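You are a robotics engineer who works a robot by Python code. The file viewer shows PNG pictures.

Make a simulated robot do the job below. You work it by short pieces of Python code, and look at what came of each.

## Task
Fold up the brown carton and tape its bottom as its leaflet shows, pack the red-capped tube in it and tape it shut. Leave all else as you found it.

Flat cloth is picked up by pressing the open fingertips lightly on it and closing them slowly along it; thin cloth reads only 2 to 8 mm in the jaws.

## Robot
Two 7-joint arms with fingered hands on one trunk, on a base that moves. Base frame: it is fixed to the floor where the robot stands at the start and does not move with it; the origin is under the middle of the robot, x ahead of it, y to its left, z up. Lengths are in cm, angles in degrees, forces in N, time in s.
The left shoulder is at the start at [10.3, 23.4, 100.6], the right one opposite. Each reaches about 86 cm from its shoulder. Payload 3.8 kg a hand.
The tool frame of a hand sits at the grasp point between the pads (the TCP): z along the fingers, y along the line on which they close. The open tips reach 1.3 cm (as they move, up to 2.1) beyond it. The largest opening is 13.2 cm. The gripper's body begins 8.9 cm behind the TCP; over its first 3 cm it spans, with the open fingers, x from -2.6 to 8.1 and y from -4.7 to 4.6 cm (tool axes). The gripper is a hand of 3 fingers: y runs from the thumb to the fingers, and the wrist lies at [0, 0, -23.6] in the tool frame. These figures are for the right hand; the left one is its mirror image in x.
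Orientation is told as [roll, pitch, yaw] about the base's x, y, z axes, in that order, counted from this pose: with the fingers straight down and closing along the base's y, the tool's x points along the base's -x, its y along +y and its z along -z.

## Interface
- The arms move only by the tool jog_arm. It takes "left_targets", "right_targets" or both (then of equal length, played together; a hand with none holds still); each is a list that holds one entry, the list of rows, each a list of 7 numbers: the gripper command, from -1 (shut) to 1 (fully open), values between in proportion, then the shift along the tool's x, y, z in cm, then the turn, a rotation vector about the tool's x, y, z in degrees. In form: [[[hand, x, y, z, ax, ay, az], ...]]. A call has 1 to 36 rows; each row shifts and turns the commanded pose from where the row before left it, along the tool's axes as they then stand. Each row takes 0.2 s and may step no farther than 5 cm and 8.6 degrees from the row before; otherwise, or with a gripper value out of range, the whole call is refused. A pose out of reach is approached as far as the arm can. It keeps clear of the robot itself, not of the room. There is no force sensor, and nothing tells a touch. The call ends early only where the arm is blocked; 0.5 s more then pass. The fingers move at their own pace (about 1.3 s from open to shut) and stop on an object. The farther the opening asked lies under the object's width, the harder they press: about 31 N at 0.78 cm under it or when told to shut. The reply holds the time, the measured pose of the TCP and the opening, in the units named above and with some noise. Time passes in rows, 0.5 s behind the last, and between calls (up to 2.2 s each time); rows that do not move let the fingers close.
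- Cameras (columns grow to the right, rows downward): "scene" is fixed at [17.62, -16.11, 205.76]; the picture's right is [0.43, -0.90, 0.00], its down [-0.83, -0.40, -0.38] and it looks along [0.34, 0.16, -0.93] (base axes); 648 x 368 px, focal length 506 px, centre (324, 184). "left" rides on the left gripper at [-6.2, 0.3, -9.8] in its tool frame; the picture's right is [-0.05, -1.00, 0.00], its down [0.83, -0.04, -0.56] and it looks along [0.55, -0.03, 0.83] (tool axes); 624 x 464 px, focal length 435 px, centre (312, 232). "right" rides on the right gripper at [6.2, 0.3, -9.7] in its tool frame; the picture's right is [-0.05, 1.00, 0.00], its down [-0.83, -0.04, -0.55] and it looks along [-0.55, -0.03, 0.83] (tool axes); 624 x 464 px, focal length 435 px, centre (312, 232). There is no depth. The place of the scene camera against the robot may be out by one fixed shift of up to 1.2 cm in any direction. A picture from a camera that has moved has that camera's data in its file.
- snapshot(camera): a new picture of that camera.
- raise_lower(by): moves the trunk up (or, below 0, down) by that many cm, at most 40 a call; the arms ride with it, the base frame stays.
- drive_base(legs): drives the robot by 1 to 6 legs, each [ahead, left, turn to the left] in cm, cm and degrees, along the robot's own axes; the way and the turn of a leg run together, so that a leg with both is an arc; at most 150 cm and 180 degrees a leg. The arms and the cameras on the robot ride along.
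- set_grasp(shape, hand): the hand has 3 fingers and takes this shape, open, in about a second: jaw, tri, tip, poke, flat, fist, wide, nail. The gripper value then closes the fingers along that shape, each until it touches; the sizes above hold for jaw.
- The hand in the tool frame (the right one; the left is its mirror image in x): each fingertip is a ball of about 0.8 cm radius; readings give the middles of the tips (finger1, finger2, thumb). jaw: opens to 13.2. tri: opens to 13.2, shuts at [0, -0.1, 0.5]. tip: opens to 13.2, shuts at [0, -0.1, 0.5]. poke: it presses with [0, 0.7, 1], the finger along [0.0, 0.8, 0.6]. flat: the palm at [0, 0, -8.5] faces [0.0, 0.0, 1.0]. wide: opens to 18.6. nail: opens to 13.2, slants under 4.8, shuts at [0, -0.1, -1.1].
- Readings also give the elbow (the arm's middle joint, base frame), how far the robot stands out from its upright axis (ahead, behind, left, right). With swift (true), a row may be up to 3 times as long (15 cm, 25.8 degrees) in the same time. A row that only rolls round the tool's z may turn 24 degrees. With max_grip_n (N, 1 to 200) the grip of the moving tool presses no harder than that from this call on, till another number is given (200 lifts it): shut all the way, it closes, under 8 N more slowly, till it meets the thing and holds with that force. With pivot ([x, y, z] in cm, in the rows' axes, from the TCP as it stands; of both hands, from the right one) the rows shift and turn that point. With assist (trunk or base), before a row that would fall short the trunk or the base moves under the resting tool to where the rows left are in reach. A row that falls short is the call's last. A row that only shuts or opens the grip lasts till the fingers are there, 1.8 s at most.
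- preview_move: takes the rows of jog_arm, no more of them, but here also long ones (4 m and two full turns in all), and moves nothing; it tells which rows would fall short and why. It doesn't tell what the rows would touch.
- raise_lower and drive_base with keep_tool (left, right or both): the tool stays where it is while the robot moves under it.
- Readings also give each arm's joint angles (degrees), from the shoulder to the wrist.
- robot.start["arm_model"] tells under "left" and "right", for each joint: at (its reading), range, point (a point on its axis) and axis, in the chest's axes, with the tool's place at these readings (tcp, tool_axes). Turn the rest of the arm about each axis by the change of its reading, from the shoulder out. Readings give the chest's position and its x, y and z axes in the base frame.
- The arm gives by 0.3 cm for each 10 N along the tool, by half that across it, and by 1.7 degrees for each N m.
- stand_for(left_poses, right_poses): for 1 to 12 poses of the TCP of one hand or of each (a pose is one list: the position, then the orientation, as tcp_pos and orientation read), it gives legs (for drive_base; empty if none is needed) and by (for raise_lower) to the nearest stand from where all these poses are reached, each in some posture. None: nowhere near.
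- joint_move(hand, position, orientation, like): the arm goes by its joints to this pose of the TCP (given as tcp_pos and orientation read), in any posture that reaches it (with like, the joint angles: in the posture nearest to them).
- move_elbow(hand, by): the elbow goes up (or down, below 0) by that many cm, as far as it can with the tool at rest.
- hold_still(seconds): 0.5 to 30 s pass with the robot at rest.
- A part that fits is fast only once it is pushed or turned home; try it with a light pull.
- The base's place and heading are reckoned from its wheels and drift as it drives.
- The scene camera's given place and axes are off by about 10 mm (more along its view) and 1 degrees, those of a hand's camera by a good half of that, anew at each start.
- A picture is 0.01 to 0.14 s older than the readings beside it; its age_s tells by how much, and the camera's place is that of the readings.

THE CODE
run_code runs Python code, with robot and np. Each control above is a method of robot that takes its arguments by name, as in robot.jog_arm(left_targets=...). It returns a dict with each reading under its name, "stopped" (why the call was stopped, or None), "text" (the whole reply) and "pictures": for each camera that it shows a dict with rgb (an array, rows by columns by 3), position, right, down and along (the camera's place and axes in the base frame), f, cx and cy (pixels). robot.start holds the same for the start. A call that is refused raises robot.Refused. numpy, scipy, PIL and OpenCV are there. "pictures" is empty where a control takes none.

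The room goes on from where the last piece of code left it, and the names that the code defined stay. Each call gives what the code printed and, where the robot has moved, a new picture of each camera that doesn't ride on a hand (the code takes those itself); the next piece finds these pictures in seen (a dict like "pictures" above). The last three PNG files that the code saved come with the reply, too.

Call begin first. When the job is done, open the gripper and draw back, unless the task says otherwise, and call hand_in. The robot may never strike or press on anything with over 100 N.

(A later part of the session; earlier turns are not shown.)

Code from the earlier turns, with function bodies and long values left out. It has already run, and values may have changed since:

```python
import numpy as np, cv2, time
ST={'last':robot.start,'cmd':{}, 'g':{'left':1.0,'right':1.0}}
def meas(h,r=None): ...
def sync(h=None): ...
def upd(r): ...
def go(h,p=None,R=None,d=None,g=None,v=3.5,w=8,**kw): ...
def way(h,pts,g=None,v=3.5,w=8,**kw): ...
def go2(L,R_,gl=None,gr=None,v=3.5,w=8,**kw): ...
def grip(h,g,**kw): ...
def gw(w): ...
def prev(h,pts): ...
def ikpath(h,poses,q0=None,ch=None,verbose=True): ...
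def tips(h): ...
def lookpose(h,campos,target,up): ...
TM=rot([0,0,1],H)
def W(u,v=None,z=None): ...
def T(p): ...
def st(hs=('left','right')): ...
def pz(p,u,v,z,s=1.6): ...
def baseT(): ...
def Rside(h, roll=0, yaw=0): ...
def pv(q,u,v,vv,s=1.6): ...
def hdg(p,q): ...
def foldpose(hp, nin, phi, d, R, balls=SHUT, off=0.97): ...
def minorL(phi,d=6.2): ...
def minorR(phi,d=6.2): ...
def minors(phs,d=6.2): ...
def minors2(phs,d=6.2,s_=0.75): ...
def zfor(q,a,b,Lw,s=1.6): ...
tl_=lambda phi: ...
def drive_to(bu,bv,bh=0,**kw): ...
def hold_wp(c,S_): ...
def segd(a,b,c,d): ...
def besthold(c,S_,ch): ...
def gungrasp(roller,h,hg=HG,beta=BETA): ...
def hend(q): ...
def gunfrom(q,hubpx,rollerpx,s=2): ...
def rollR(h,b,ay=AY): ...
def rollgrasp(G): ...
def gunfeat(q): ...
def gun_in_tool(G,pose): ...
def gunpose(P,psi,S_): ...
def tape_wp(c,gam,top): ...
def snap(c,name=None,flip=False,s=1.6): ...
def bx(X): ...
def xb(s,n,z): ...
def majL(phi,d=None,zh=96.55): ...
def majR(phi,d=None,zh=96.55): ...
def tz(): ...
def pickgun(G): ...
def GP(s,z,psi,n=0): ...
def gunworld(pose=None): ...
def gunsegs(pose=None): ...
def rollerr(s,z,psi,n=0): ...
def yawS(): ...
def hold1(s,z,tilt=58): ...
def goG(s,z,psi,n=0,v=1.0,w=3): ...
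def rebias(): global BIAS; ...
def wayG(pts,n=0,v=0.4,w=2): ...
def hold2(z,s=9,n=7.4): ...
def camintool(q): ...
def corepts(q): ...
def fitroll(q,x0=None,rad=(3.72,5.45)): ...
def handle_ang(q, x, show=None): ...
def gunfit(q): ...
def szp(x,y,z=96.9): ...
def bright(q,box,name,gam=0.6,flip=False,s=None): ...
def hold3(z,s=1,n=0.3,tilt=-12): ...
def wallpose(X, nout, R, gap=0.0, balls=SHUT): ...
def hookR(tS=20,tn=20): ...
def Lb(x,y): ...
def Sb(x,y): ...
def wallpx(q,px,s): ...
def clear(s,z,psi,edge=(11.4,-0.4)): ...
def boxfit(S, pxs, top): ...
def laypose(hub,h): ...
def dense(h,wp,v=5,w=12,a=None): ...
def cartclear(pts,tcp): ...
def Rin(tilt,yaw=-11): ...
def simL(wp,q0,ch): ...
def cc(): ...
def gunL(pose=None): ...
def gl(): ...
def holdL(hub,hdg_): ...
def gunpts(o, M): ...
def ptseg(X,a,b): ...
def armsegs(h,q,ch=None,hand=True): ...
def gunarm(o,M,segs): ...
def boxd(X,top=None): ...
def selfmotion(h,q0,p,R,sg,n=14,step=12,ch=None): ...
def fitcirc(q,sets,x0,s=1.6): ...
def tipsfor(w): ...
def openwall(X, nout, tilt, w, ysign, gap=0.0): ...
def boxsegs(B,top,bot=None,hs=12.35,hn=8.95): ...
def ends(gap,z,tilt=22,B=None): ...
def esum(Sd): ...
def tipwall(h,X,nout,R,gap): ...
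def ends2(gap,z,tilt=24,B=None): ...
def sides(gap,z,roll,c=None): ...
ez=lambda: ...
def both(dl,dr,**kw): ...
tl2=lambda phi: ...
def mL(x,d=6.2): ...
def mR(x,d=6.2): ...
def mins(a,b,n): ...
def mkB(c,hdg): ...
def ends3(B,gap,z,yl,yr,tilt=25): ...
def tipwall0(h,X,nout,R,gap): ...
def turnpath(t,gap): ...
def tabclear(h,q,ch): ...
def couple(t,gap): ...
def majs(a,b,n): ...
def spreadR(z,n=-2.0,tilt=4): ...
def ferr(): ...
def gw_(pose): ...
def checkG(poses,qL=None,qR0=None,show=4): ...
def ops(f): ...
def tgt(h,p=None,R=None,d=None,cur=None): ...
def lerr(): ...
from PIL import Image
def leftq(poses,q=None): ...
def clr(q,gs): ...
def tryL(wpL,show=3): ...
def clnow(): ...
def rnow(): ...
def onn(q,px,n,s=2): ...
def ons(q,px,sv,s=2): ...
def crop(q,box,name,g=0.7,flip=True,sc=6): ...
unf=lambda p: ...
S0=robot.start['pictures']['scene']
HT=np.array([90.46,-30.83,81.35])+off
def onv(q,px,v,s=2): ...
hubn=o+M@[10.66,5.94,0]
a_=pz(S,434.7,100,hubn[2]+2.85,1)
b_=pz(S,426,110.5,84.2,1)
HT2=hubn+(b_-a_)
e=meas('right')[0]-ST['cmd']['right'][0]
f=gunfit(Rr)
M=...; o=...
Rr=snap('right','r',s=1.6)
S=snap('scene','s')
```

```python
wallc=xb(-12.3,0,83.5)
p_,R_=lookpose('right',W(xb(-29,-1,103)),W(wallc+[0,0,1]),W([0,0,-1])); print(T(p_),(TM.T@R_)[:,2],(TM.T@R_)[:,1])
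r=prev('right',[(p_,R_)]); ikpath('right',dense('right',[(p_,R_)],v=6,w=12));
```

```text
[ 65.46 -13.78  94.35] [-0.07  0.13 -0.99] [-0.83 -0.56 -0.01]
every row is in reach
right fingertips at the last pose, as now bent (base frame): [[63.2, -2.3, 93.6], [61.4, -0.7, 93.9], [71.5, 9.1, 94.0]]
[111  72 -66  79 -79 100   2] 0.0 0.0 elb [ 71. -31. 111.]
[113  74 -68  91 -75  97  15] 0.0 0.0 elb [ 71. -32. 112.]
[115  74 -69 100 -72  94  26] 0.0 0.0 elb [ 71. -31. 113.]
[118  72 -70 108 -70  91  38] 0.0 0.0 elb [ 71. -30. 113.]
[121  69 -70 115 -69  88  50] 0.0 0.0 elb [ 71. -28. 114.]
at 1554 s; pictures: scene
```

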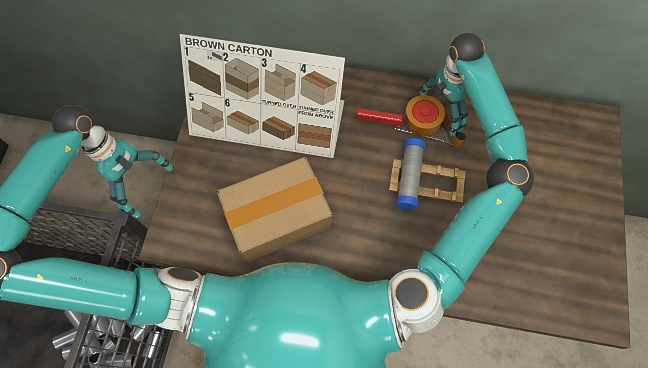

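```python
way('right',[(W([76,-26,96]),None),(p_+W([1,-1.5,0]),R_)],v=2.5,w=4); st(['right'])
Rr=snap('right','r',flip=True,s=2); crop(Rr,(200,130,430,330),'c.png',g=0.6,sc=5)
```

```text
R T [ 66.53 -15.17  94.48] z [-0.08  0.12 -0.99] y [-0.82 -0.57 -0.01] w 12.22 | err [0.07 0.12 0.13] 0.2 | q [113  69 -62 114 -71  93  48] elb [ 61. -47. 112.]
at 1557 s; pictures: scene, r.png, c.png
```

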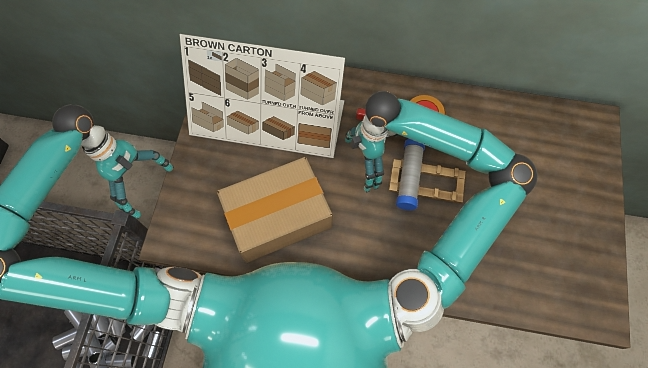

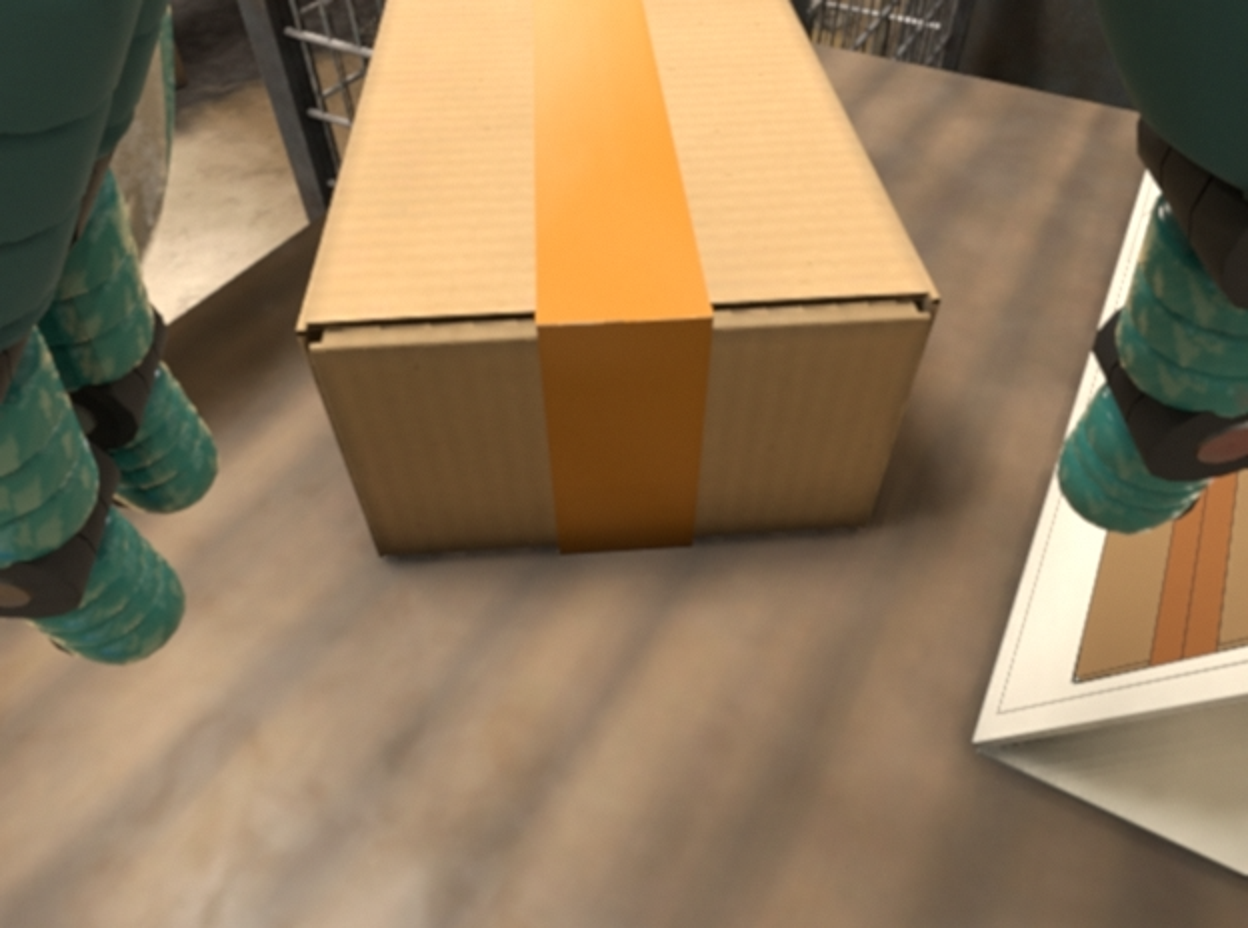

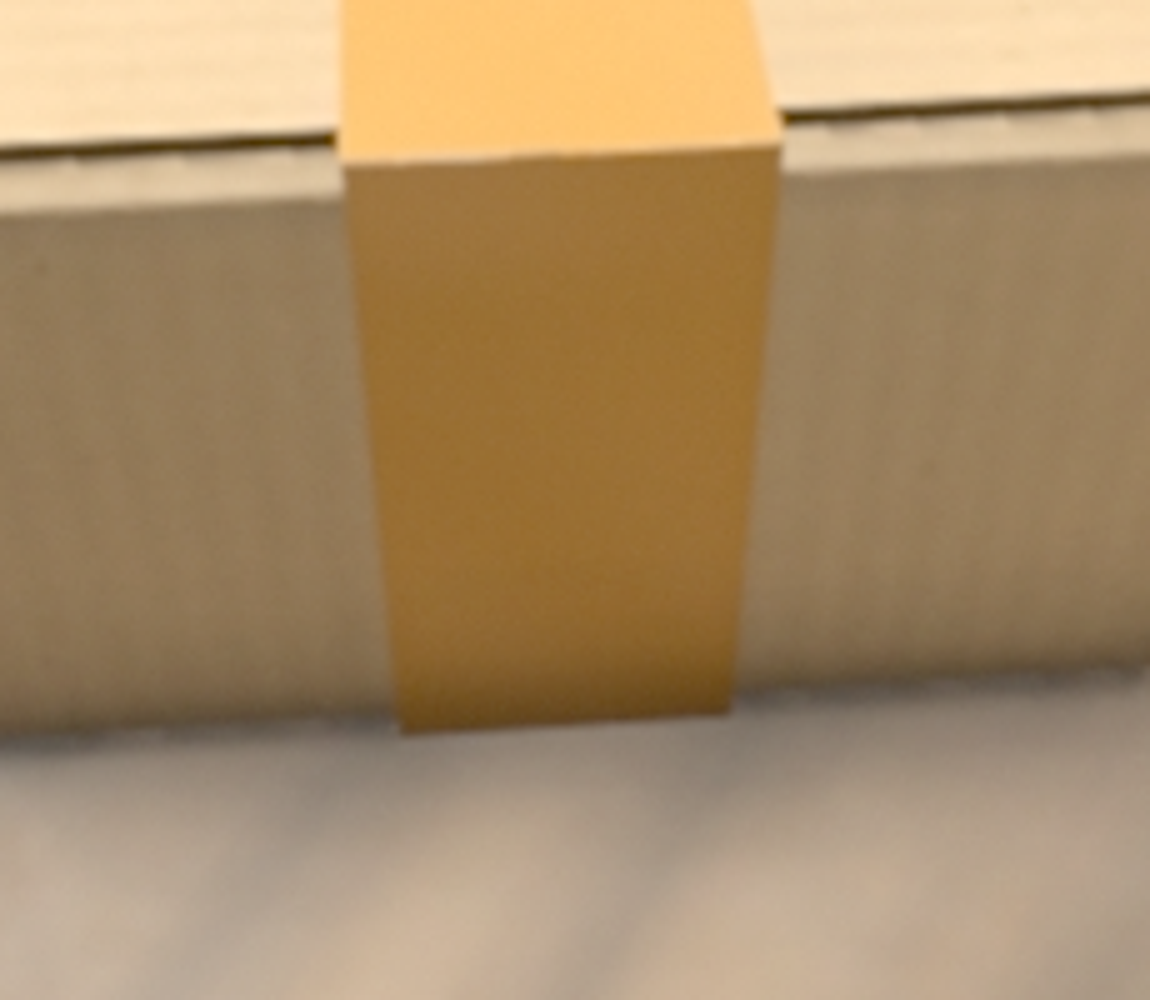

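```python
go2((W([46,31,108]),None),(W([64,-26,104]),None),v=2.5); st()
r=upd(robot.drive_base(legs=[[-17,0,0]])); sync(); print(r['stopped'],np.round(baseT(),1))
upd(robot.hold_still(seconds=3.0)); st()
S=snap('scene','s')
Image.fromarray(np.vstack([S0['rgb'],S['rgb']])).resize((1037,1178),Image.BICUBIC).save('cmp.png')
Image.fromarray(np.vstack([S0['rgb'][80:220,330:500],S['rgb'][80:220,330:500]])).resize((680,1120),Image.BICUBIC).save('cmp2.png')
```

```text
L T [ 46.    30.81 107.91] z [-0.14 -0.4  -0.91] y [-0.95  0.32  0.  ] w 11.14 | err [ 0.   -0.19 -0.09] 0.1 | q [ 61 130 -20 104 -27 101  -9] elb [ 20.  41. 124.]
R T [ 64.17 -25.79 104.19] z [-0.07  0.12 -0.99] y [-0.82 -0.57 -0.01] w 12.22 | err [0.17 0.21 0.19] 0.1 | q [117  87 -52 114 -57 105  39] elb [ 55. -54. 116.]
None [  3.3 -12.8   9.8]
L T [ 29.15  28.06 107.91] z [-0.13 -0.4  -0.91] y [-0.95  0.31  0.  ] w 11.14 | err [ 0.34  0.05 -0.13] 0.4 | q [ 61 130 -20 104 -27 101  -9] elb [  3.  38. 124.]
R T [ 47.39 -28.8  104.12] z [-0.07  0.12 -0.99] y [-0.82 -0.57 -0.01] w 12.22 | err [ 0.46 -0.11 -0.23] 0.4 | q [117  87 -52 114 -57 105  40] elb [ 38. -57. 116.]
at 1563 s; pictures: scene, s.png, cmp.png, cmp2.png
```

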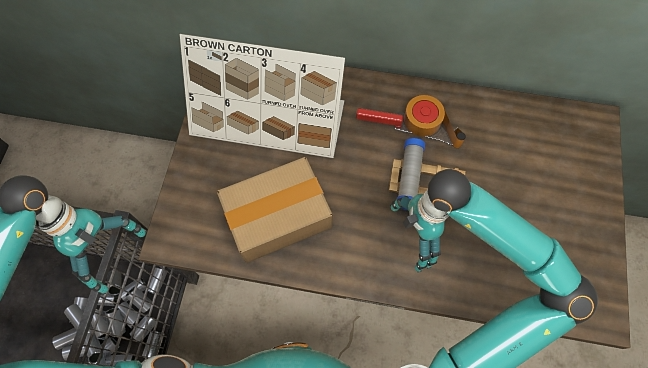

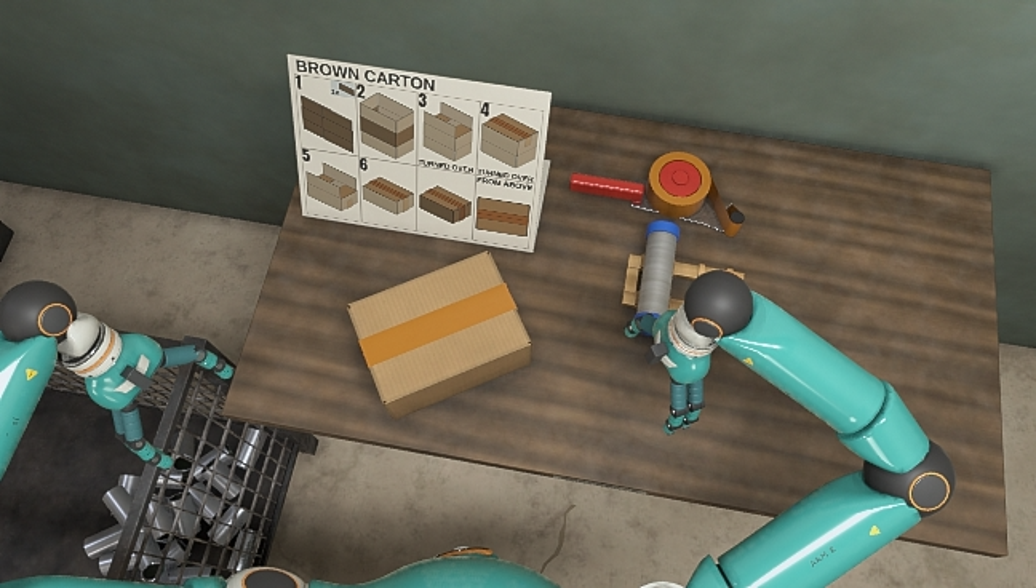

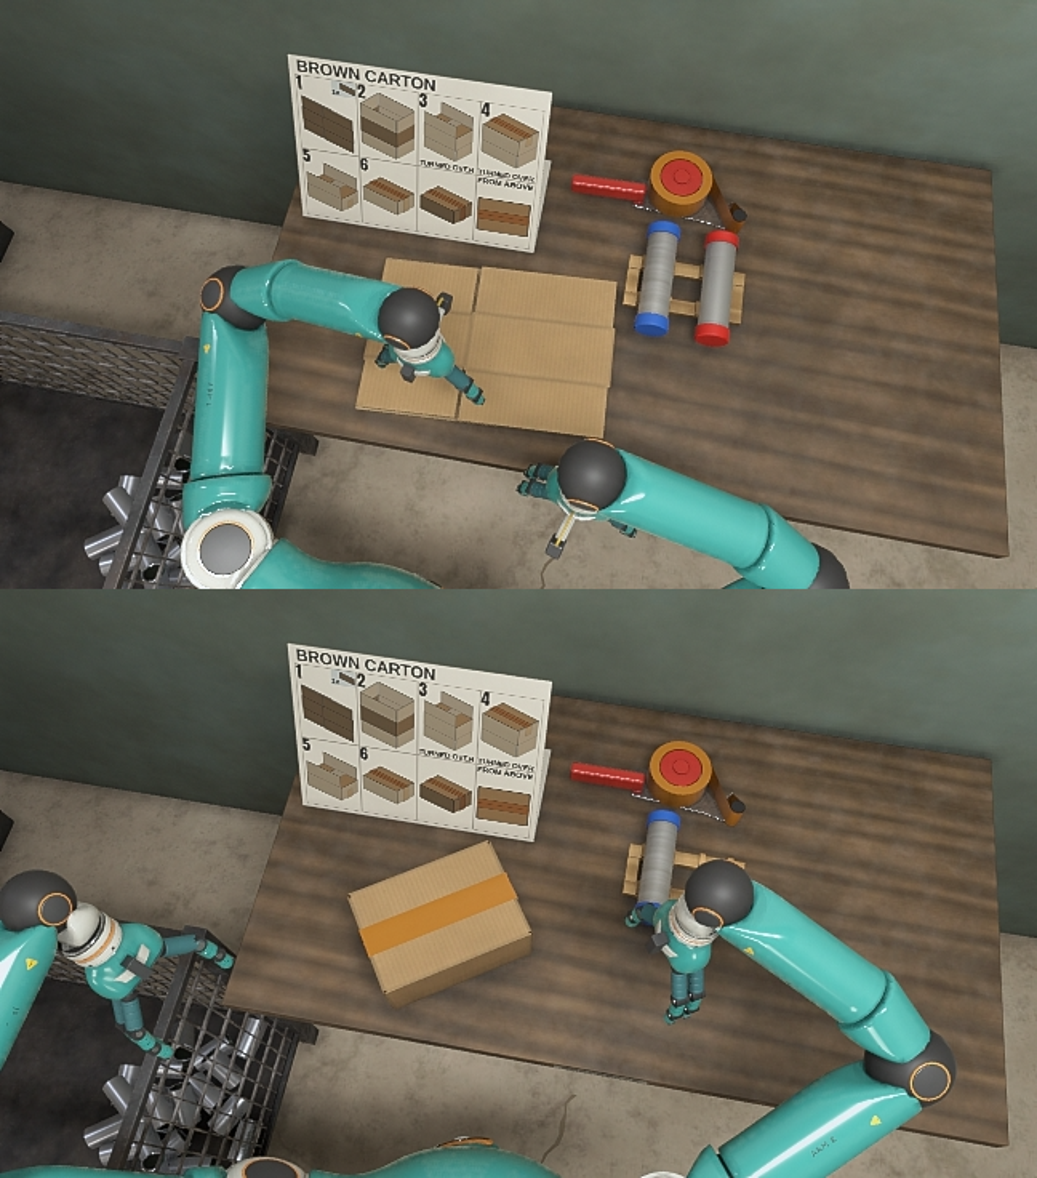

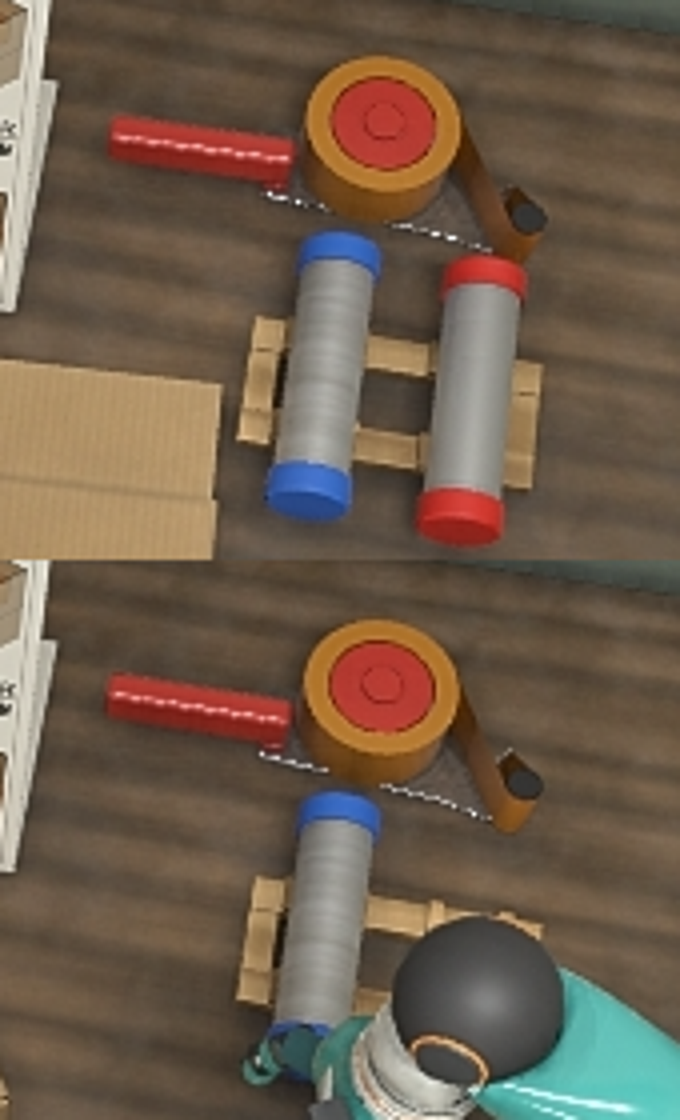

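Request:
hand_in()

```text
Handed in.
```

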